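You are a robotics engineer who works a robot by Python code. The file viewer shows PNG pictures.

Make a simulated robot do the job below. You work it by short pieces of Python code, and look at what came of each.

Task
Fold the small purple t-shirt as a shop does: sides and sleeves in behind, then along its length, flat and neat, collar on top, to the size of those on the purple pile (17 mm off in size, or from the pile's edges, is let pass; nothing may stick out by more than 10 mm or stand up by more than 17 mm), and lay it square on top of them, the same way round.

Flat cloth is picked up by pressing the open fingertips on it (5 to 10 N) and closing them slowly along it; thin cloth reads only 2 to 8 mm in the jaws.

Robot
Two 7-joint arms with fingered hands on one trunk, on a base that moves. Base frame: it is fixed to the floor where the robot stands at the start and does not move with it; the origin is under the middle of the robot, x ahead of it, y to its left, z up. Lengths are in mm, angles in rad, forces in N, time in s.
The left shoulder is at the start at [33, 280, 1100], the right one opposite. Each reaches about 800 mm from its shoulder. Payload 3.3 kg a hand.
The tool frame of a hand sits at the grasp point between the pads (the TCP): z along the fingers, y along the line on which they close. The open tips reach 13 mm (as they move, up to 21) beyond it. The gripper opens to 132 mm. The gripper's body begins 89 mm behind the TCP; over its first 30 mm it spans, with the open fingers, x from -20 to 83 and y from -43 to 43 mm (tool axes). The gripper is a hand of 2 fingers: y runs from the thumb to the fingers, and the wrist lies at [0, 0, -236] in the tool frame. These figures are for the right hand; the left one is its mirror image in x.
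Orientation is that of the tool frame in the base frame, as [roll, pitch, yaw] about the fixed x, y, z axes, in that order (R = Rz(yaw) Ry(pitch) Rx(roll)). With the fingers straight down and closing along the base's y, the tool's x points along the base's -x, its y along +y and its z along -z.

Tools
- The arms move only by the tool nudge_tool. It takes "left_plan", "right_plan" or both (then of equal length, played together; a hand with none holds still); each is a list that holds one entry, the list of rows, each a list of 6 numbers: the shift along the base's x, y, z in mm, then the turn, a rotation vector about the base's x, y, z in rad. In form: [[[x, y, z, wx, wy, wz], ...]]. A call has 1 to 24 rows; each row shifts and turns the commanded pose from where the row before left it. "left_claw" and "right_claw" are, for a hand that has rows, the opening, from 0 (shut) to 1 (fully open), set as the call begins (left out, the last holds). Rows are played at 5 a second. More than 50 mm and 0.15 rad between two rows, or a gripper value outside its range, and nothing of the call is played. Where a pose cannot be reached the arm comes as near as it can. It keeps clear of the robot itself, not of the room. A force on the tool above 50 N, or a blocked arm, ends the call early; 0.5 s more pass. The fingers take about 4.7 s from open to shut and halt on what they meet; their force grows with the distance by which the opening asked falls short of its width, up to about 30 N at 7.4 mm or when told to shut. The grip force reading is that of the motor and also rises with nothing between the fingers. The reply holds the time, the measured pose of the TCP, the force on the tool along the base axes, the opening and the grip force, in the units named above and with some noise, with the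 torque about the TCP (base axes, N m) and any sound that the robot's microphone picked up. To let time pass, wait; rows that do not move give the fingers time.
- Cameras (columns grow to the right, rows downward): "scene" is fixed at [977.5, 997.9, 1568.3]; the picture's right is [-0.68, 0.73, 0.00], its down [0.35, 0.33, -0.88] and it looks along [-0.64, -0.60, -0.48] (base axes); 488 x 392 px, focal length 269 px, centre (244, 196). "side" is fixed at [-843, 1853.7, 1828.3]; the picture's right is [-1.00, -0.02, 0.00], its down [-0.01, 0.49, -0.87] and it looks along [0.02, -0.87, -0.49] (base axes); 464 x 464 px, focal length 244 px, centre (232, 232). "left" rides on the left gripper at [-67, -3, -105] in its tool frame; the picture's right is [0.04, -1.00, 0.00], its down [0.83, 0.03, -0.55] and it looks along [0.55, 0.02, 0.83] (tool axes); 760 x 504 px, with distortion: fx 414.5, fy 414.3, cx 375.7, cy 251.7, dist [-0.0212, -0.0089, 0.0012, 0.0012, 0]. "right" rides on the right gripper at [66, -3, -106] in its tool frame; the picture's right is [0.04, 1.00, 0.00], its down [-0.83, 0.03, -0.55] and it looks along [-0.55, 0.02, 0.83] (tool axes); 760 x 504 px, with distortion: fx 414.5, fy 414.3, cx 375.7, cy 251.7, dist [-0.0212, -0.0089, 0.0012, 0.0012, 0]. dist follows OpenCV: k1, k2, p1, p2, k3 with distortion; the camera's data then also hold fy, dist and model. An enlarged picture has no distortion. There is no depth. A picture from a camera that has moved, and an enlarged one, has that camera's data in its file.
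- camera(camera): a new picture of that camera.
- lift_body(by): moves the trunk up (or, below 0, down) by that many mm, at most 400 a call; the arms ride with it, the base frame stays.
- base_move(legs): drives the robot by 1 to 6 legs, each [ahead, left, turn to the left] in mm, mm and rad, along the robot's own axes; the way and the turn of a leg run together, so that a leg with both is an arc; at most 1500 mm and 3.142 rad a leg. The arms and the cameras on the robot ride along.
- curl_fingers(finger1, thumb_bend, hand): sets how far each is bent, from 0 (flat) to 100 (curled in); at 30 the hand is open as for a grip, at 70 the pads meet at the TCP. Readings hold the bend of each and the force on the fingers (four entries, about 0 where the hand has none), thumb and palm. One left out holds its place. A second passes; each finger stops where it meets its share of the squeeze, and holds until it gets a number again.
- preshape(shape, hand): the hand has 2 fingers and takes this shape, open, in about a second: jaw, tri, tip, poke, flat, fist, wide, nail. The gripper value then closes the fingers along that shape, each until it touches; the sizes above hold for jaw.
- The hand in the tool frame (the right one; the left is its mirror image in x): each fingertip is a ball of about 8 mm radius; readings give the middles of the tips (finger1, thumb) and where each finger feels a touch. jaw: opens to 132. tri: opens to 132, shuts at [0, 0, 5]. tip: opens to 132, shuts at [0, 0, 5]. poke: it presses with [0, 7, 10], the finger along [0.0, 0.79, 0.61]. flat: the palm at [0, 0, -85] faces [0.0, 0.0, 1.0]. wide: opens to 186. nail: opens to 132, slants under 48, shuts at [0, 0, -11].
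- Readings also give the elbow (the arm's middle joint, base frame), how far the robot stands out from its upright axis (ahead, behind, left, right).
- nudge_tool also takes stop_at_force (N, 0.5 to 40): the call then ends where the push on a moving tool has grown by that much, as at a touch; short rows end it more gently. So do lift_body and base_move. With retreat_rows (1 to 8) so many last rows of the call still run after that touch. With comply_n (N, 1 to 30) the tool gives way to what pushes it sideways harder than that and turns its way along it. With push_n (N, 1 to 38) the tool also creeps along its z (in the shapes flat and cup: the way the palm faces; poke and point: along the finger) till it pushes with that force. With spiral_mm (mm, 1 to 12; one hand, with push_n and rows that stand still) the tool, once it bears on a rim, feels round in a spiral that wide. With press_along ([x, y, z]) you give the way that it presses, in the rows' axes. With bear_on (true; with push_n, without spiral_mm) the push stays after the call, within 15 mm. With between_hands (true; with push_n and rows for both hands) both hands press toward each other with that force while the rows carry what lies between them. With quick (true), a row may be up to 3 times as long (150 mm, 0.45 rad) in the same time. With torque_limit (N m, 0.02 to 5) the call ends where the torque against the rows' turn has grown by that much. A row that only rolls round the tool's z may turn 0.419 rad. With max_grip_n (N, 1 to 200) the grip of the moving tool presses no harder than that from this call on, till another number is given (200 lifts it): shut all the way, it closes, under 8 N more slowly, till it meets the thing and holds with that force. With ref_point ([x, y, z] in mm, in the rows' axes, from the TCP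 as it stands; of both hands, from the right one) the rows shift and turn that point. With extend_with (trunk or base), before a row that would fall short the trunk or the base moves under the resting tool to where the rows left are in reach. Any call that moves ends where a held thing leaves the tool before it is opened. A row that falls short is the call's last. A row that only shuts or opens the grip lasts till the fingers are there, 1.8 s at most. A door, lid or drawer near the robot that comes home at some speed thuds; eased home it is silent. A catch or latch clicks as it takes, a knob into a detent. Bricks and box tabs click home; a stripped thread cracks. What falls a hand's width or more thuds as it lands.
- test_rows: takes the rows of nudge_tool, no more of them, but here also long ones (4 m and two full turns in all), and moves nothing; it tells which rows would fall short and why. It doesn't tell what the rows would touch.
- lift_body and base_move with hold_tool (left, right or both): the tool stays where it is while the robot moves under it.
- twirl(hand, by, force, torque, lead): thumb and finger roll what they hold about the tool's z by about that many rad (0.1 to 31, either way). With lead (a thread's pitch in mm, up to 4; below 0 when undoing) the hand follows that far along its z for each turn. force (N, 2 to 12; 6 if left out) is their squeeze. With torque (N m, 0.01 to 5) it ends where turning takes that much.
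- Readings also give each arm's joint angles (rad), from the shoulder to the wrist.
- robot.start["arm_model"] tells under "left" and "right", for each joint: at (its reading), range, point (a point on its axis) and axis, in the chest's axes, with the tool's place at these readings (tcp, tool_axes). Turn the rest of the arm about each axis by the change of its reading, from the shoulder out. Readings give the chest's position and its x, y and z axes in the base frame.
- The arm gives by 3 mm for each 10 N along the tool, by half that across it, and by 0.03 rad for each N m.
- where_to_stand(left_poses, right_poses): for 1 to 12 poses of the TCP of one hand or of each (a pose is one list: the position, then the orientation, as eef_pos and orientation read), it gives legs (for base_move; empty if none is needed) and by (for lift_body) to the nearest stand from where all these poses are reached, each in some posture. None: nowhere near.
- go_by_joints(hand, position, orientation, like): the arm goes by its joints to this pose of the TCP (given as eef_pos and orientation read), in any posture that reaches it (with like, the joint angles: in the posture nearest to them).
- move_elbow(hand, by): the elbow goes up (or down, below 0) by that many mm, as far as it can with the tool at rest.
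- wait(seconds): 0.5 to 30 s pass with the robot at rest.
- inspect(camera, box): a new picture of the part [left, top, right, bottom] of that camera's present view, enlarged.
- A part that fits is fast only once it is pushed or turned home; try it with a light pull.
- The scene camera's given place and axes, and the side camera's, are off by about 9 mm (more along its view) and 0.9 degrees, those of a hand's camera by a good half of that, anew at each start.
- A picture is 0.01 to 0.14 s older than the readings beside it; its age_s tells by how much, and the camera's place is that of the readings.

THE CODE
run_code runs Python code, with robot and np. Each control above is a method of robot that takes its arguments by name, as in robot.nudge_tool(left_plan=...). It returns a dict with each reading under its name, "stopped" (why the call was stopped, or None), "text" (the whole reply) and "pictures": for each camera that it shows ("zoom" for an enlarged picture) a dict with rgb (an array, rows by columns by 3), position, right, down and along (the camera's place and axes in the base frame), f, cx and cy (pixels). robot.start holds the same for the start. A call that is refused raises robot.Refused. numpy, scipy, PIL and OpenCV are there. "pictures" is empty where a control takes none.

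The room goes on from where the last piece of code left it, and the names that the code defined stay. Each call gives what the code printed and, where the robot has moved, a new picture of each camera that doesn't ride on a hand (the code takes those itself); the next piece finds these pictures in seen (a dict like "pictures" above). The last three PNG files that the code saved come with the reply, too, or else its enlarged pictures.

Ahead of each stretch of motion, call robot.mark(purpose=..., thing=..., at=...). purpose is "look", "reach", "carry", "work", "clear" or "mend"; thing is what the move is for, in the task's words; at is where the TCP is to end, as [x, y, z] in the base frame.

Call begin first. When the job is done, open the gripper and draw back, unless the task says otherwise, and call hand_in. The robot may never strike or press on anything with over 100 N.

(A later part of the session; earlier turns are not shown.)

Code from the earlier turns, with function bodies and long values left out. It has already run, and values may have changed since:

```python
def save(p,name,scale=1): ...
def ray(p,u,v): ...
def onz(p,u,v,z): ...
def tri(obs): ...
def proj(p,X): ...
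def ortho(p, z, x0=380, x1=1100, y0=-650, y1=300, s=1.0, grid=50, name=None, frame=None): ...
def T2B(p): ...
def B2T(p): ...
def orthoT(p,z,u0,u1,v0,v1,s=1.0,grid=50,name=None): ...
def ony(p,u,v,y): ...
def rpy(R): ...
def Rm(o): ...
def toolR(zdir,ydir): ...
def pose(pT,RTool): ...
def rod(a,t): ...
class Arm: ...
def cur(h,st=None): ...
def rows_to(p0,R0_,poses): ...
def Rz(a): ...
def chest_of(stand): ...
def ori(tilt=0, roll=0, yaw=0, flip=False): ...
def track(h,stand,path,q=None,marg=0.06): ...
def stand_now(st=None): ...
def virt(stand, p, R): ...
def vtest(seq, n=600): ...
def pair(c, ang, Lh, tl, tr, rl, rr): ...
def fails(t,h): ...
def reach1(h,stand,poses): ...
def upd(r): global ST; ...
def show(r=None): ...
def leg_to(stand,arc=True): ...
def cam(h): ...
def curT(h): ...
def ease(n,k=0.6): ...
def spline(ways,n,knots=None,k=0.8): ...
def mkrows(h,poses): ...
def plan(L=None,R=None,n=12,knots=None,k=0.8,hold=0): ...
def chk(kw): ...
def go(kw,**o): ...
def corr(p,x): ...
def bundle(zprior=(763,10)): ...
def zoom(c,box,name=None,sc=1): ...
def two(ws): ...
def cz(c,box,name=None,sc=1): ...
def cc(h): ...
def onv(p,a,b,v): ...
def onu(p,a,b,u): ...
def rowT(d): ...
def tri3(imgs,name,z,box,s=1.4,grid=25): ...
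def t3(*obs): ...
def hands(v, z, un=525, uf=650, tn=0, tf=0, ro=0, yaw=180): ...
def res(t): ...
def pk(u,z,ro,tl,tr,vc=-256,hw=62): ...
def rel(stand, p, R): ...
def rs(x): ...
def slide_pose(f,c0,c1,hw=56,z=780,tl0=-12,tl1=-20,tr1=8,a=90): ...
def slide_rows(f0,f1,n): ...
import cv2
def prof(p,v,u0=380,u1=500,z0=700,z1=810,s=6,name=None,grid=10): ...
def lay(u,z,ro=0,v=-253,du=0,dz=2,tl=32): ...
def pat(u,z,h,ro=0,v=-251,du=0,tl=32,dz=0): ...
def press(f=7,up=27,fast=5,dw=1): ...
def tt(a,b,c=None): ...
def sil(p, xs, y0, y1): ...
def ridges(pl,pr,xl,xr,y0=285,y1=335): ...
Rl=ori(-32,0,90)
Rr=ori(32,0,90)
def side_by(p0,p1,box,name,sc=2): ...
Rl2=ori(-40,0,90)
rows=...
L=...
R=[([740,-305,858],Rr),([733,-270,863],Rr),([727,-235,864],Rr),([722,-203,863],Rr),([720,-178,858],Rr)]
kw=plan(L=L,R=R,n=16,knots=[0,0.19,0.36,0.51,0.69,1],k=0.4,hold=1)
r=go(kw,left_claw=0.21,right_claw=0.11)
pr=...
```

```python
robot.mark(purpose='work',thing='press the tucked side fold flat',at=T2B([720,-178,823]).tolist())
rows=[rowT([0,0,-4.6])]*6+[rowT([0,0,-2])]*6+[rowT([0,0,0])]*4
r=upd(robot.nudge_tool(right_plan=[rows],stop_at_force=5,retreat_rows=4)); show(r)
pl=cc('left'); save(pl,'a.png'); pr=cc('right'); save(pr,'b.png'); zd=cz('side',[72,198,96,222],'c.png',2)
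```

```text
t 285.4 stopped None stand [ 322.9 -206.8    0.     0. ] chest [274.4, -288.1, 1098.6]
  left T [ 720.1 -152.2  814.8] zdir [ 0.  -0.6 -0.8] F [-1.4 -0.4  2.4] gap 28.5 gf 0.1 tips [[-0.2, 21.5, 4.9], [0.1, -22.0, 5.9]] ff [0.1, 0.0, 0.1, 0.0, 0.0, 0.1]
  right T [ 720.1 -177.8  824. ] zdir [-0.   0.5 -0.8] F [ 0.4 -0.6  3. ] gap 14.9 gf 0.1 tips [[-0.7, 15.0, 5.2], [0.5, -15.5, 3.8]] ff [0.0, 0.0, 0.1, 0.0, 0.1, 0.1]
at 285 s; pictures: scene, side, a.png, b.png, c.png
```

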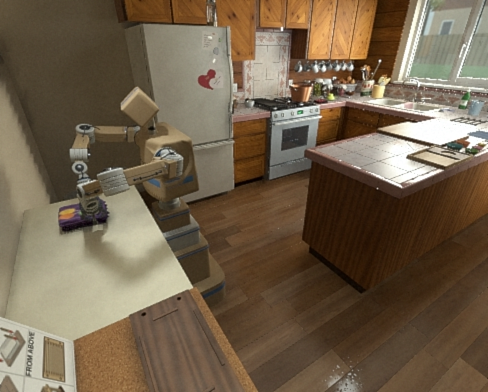

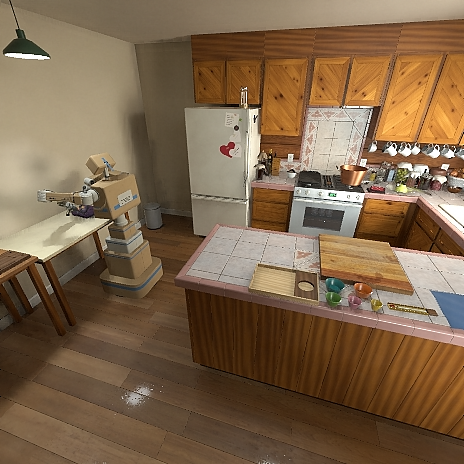

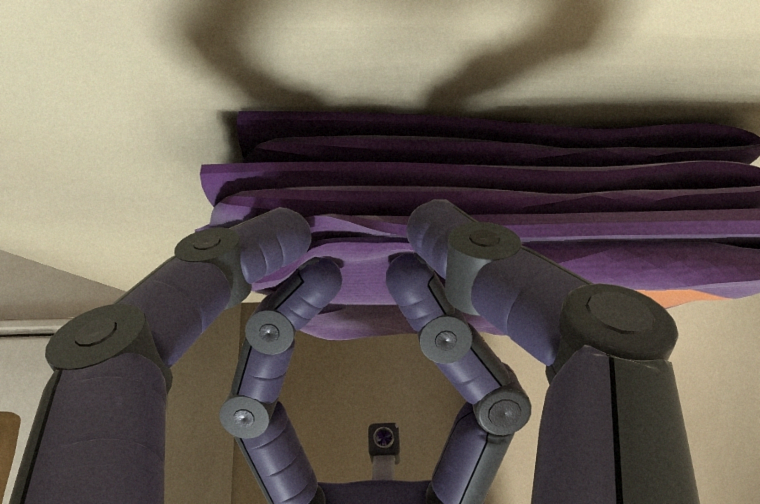

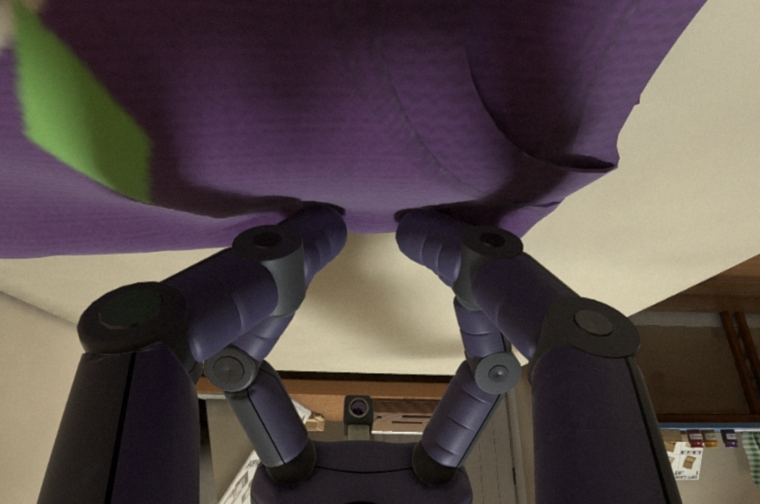

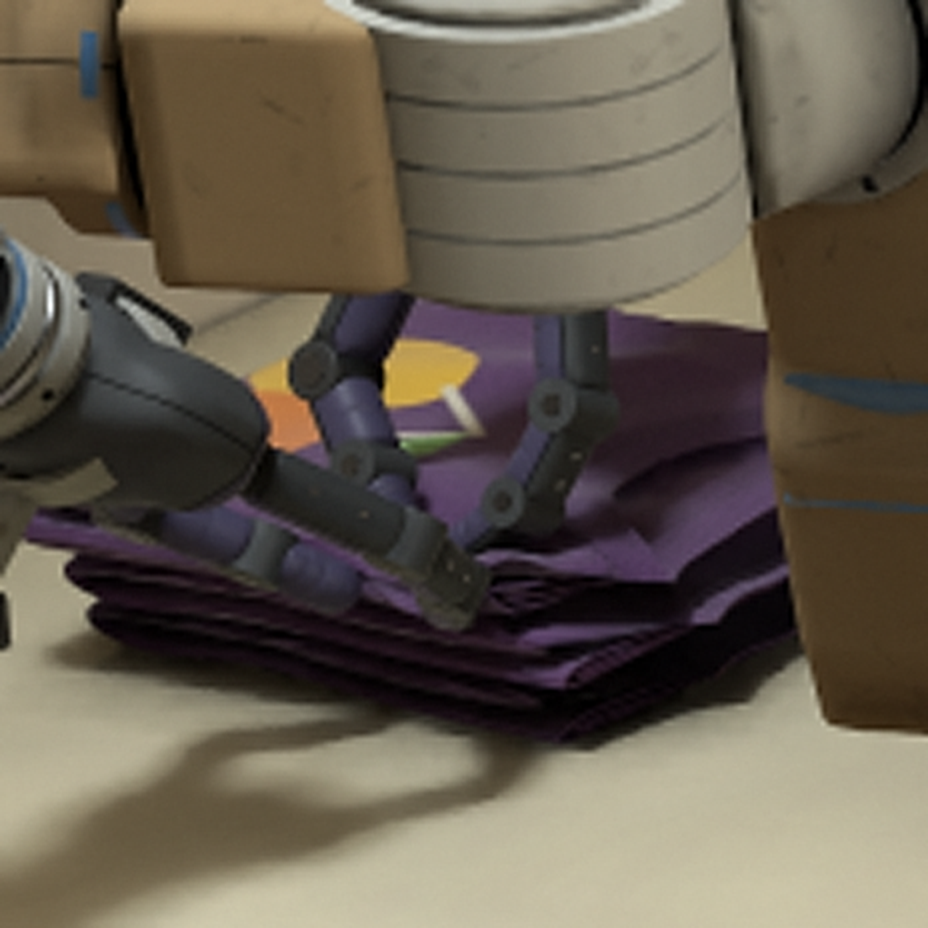

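```python
robot.mark(purpose='clear',thing='folded t-shirt on the pile',at=T2B([726,-140,862]).tolist())
L=[([720,-141,816],Rl2),([721,-135,828],ori(-38,0,90)),([723,-135,843],ori(-35,0,90)),([725,-138,854],ori(-33,0,90)),([726,-140,862],Rl)]
R=[([720.1,-177.8,824.2],Rr),([720.1,-177.8,834],Rr),([721,-190,852],Rr),([725,-235,860],Rr),([730,-280,862],Rr)]
kw=plan(L=L,R=R,n=13,knots=[0,0.2,0.38,0.56,0.78,1],k=0.4,hold=2)
r=go(kw,left_claw=0.5,right_claw=0.11)
if r:
    pl=cc('left'); pr=cc('right')
    D2=cz('left',[170,30,470,230],'a.png'); save(pr,'b.png'); ps=cz('scene',[52,186,114,236],'c.png',2)
```

```text
left_plan max step 8.0 0.028
right_plan max step 20.9 0.001
every row is in reach
t 288.7 stopped None stand [ 322.9 -206.8    0.     0. ] chest [274.3, -288.7, 1098.6]
  left T [ 725.6 -140.5  862. ] zdir [ 0.  -0.5 -0.8] F [-1.2 -0.5  1.6] gap 66.3 gf 0.0 tips [[0.1, 40.8, 5.2], [0.0, -41.5, 5.5]] ff [0.0, 0.0, 0.1, 0.1, 0.0, 0.1]
  right T [ 729.4 -280.5  861.4] zdir [ 0.   0.5 -0.8] F [-0.1  0.6 -0.5] gap 14.3 gf 0.0 tips [[-0.7, 15.0, 5.2], [-0.3, -15.4, 5.4]] ff [0.0, 0.1, 0.0, 0.0, 0.1, 0.1]
at 289 s; pictures: scene, side, a.png, b.png, c.png
```

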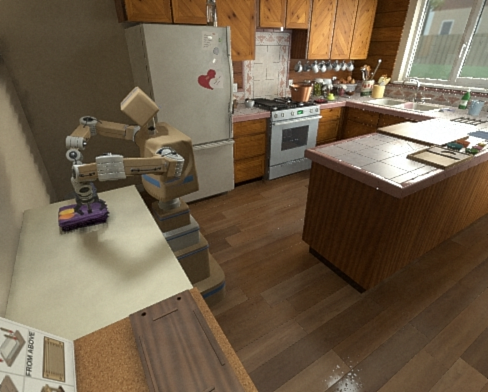

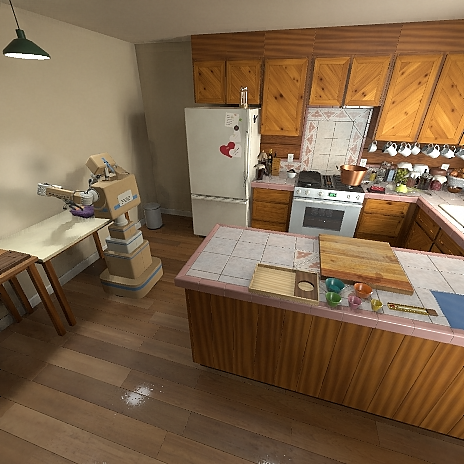

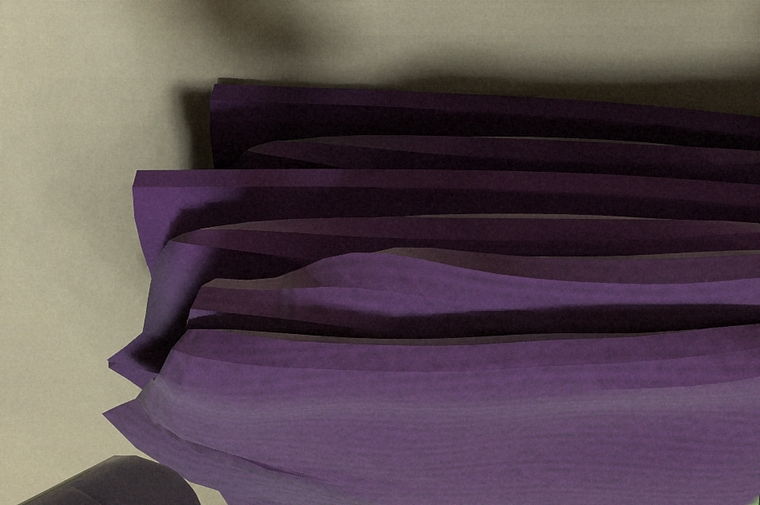

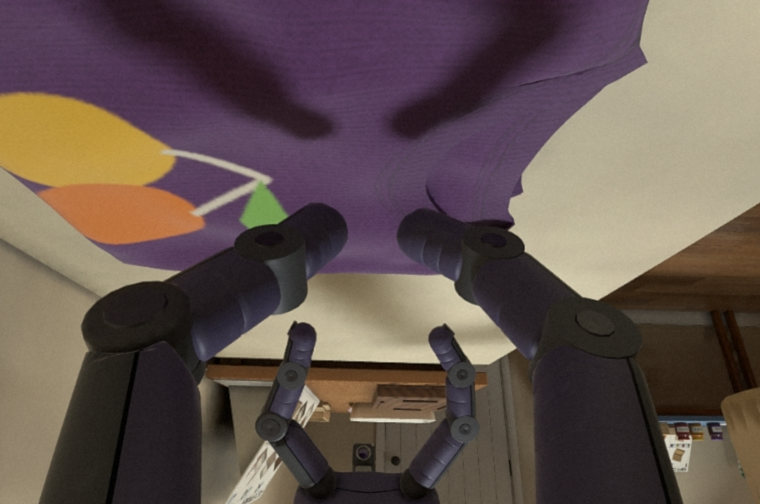

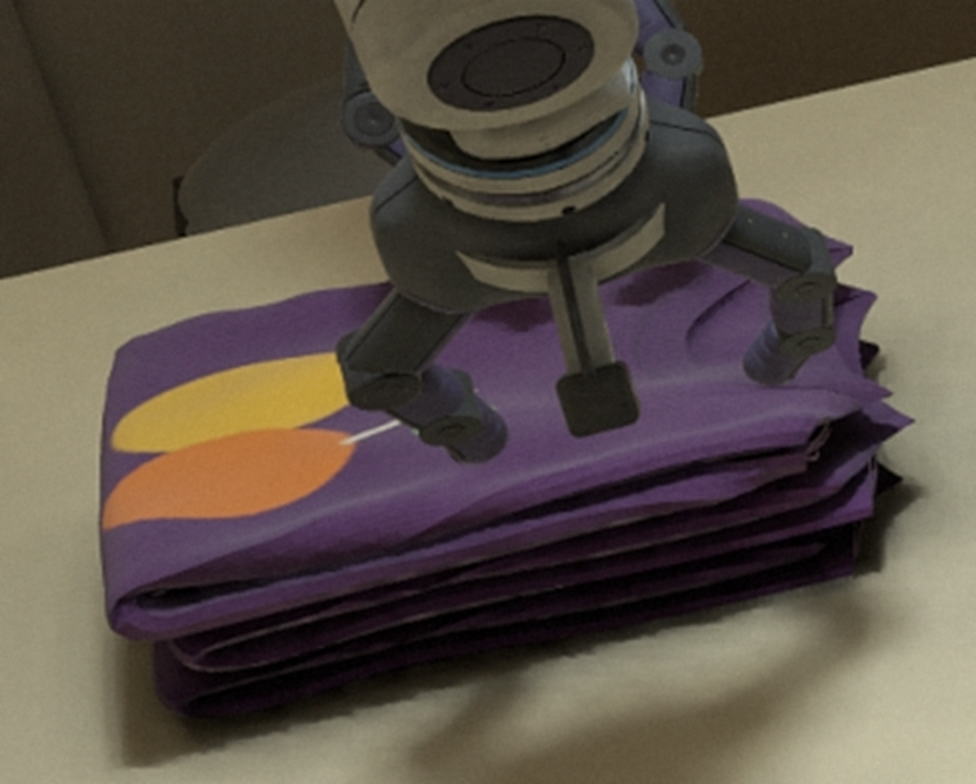

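```python
print([onv(pr,x,y,-175).round(0)[[0,2]].astype(int).tolist() for x,y in sil(pr,[130,150,170,320,340,360,380,400,420],258,300)])
L=[([720,-133,920],ori(-17,0,90)),([705,-125,990],ori(0,0,90))]
R=[([722,-330,920],ori(17,0,90)),([705,-372,990],ori(0,0,90))]
kw=plan(L=L,R=R,n=17,knots=[0,0.45,1],k=0.5,hold=4)
robot.mark(purpose='clear',thing='folded t-shirt on the pile',at=T2B(L[-1][0]).tolist())
r=go(kw,left_claw=1.0,right_claw=1.0)
if r:
    pl=cc('left'); pr=cc('right')
    B={'l':cz('left',[280,105,640,360]),'r':cz('right',[110,100,470,360])}
    orthoT(B['l'],822,630,900,-365,-130,3.2,10,'a.png'); orthoT(B['r'],822,630,900,-365,-130,3.2,10,'b.png')
    B['l1']=cz('left',[290,110,470,210],'c.png')
```

```text
[[863, 830], [851, 832], [840, 833], [757, 832], [746, 832], [734, 831], [723, 831], [712, 831], [701, 831]]
left_plan max step 9.8 0.042
right_plan max step 12.0 0.042
every row is in reach
t 293.5 stopped None stand [ 322.9 -206.8    0.     0. ] chest [273.5, -289.1, 1099.4]
  left T [ 705.2 -124.9  990.2] zdir [-0.  0. -1.] F [-0.3 -0.1  0.4] gap 130.8 gf 0.1 tips [[0.0, 74.0, 4.9], [0.3, -75.3, 4.1]] ff [0.1, 0.1, 0.1, 0.0, 0.0, 0.1]
  right T [ 705.6 -371.9  989.5] zdir [ 0.  0. -1.] F [-0.1  0.3 -0.7] gap 130.5 gf 0.0 tips [[0.7, 73.8, 5.0], [-0.2, -73.4, 3.9]] ff [0.1, 0.0, 0.0, 0.1, 0.1, 0.0]
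at 294 s; pictures: scene, side, a.png, b.png, c.png
```

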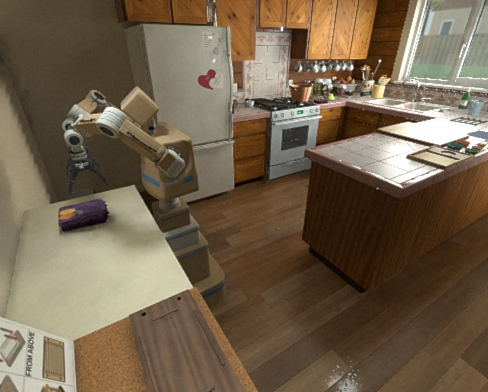

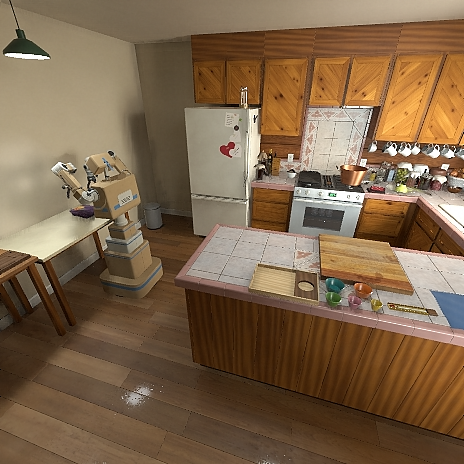

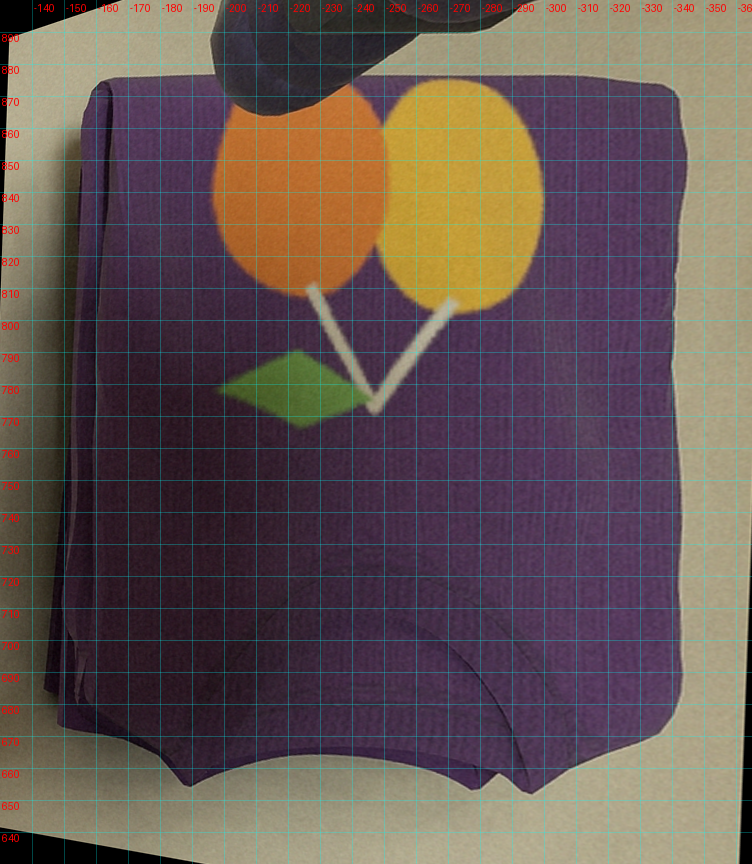

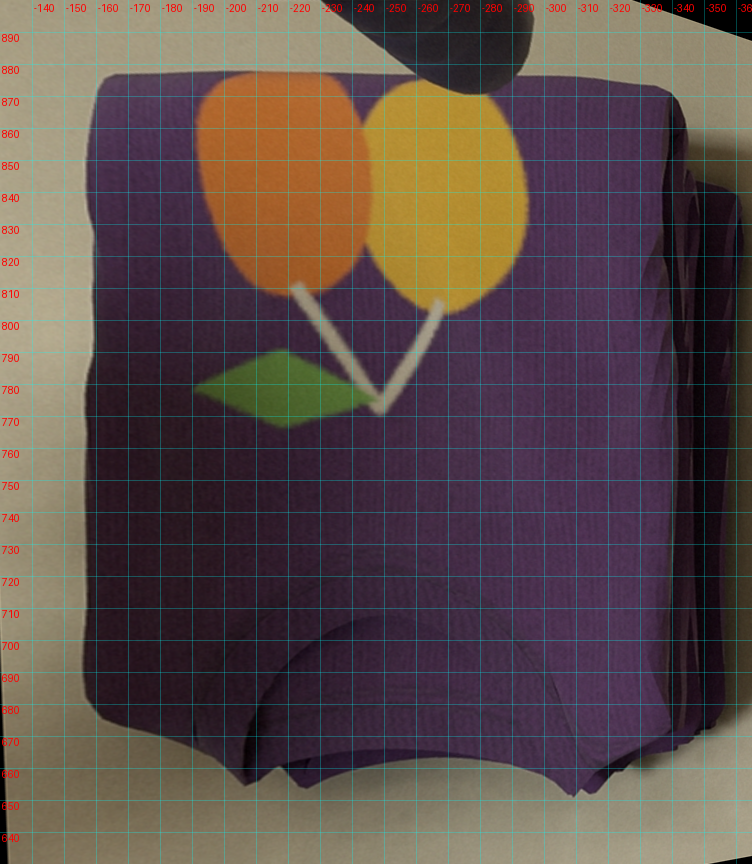

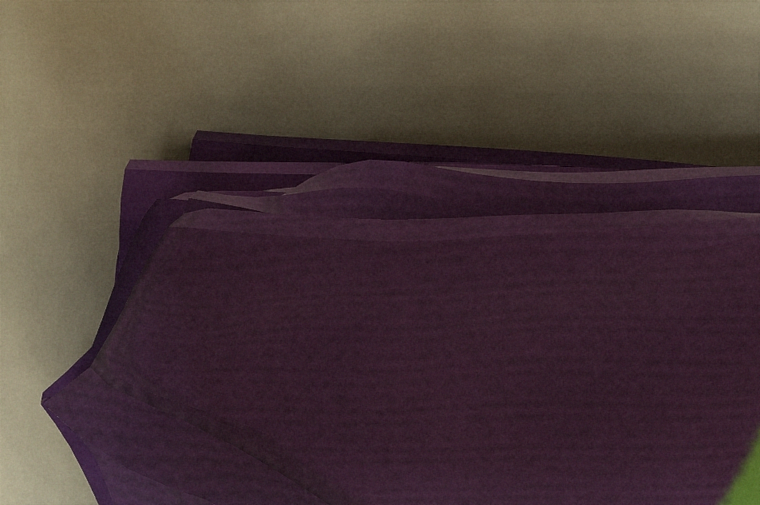

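```python
a,b=D2,B['l1']
for nm,p,q in [('pile hem',(137,171),(129,161)),('our hem corner',(201,287),(197,191)),('our hem bulge',(375,252),(372,161)),('our shoulder',(189,329),(186,213))]:
    print(nm,t3((a,)+p,(b,)+q))
for nm,(x,y),z in [('hem',(372,160),808),('hem',(550,169),808),('hem',(750,167),807),('top',(215,209),817),('top',(380,219),819),('top',(640,210),818)]:
    print(nm,B2T(onz(b,x,y,z)).round(1))
# plane sweep between the two top views along the print's edges
def orth(p,z,s=2):
    us=np.arange(890,640,-1/s); vs=np.arange(-150,-350,-1/s); UU,VV=np.meshgrid(us,vs,indexing='ij')
    px=proj(p,T2B(np.stack([UU.ravel(),VV.ravel(),np.full(UU.size,z)],1))).reshape(UU.shape+(2,)).astype(np.float32)
    im=cv2.remap(np.asarray(p['rgb']).astype(np.float32),px[...,0],px[...,1],cv2.INTER_LINEAR)
    return cv2.GaussianBlur(im[...,1]/(im.sum(2)+1),(0,0),1.0)
def ncc(a,b,k=21):
    f=lambda x: cv2.blur(x,(k,k)); ma,mb=f(a),f(b); va,vb=f(a*a)-ma*ma,f(b*b)-mb*mb
    return (f(a*b)-ma*mb)/np.sqrt(np.maximum(va*vb,1e-14)),va
zs_=np.arange(812,846,0.5); S=[]
for z in zs_:
    c,va=ncc(orth(B['l'],z),orth(B['r'],z)); S.append(c)
S=np.array(S); zb=zs_[S.argmax(0)]; good=(S.max(0)>0.97)&((S.max(0)-S.min(0))>0.4)&(va>2e-4)
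for u in range(870,760,-10):
    i=int((890-u)*2); print(u,' '.join('%4d'%np.median(zb[i-5:i+5,j-5:j+5][good[i-5:i+5,j-5:j+5]]) if good[i-5:i+5,j-5:j+5].sum()>25 else '   .' for j in range(80,320,20)))
ps=cz('scene',[52,186,114,236],'a.png',2); zd=cz('side',[68,196,100,228],'b.png',2); save(pl,'c.png')
```

```text
pile hem (array([ 668.1, -160.5,  783.2]), [0.3, 0.3])
our hem corner (array([ 682.8, -157. ,  810.9]), [0.2, 0.2])
our hem bulge (array([ 710.9, -153.5,  808.5]), [1.1, 1.1])
our shoulder (array([ 681.4, -158.2,  817.8]), [0.3, 0.3])
hem [ 712.  -153.8  808. ]
hem [ 741.5 -156.3  808. ]
hem [ 774.9 -157.5  807. ]
top [ 686.3 -158.1  817. ]
top [ 713.1 -159.9  819. ]
top [ 755.3 -160.3  818. ]
870  829    .    .    .    .    .    .    .    .    .    .    .
860    .    .    .    .    .  826  826    .    .    .  825    .
850    .    .    .    .    .    .    .    .    .    .    .    .
840    .    .    .    .    .    .    .    .    .    .    .    .
830    .    .    .    .    .    .    .    .    .    .    .    .
820    .    .    .    .    .    .    .    .    .    .    .    .
810    .    .    .    .  824  824    .    .    .  827    .    .
800    .    .    .    .    .  823    .    .    .    .    .    .
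790    .    .  826  825    .  822  821  821    .    .    .    .
780    .  827  827    .  823  822  821    .    .    .    .    .
770    .  827    .  826  824  822    .    .    .    .    .    .
at 294 s; pictures: a.png, b.png, c.png
```

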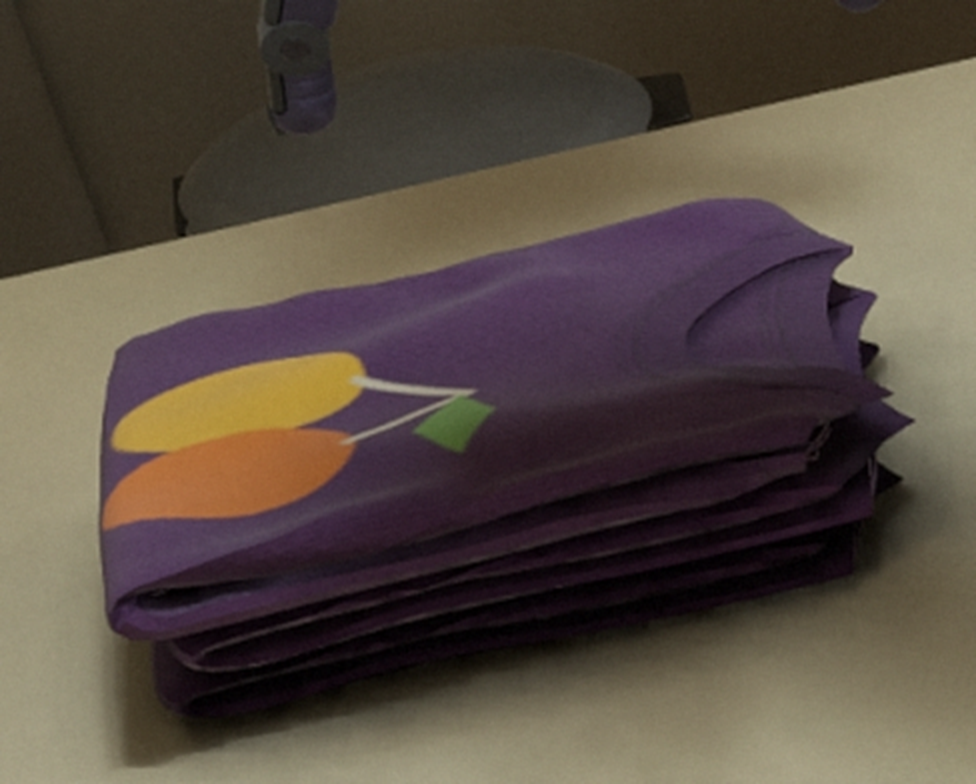

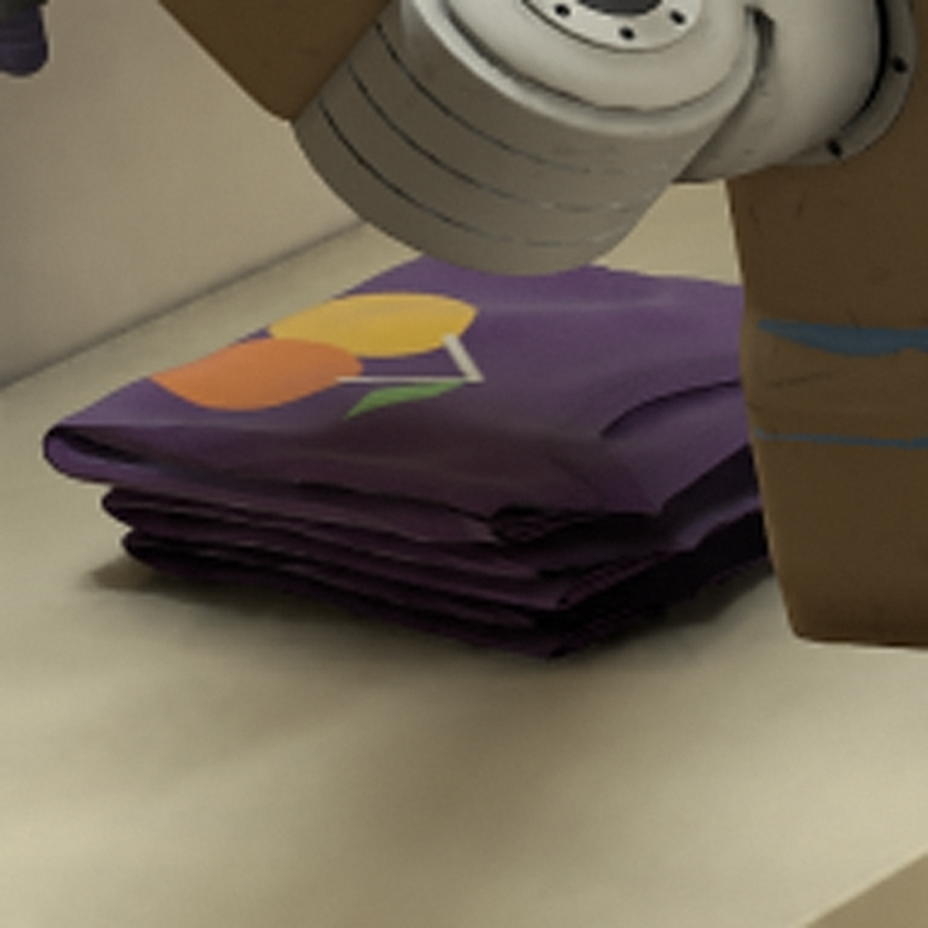

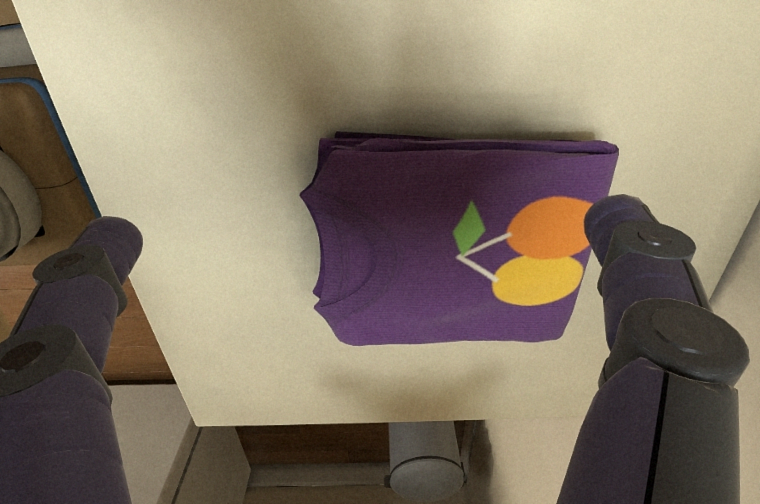

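Request:
hand_in()

```text
Handed in.
```

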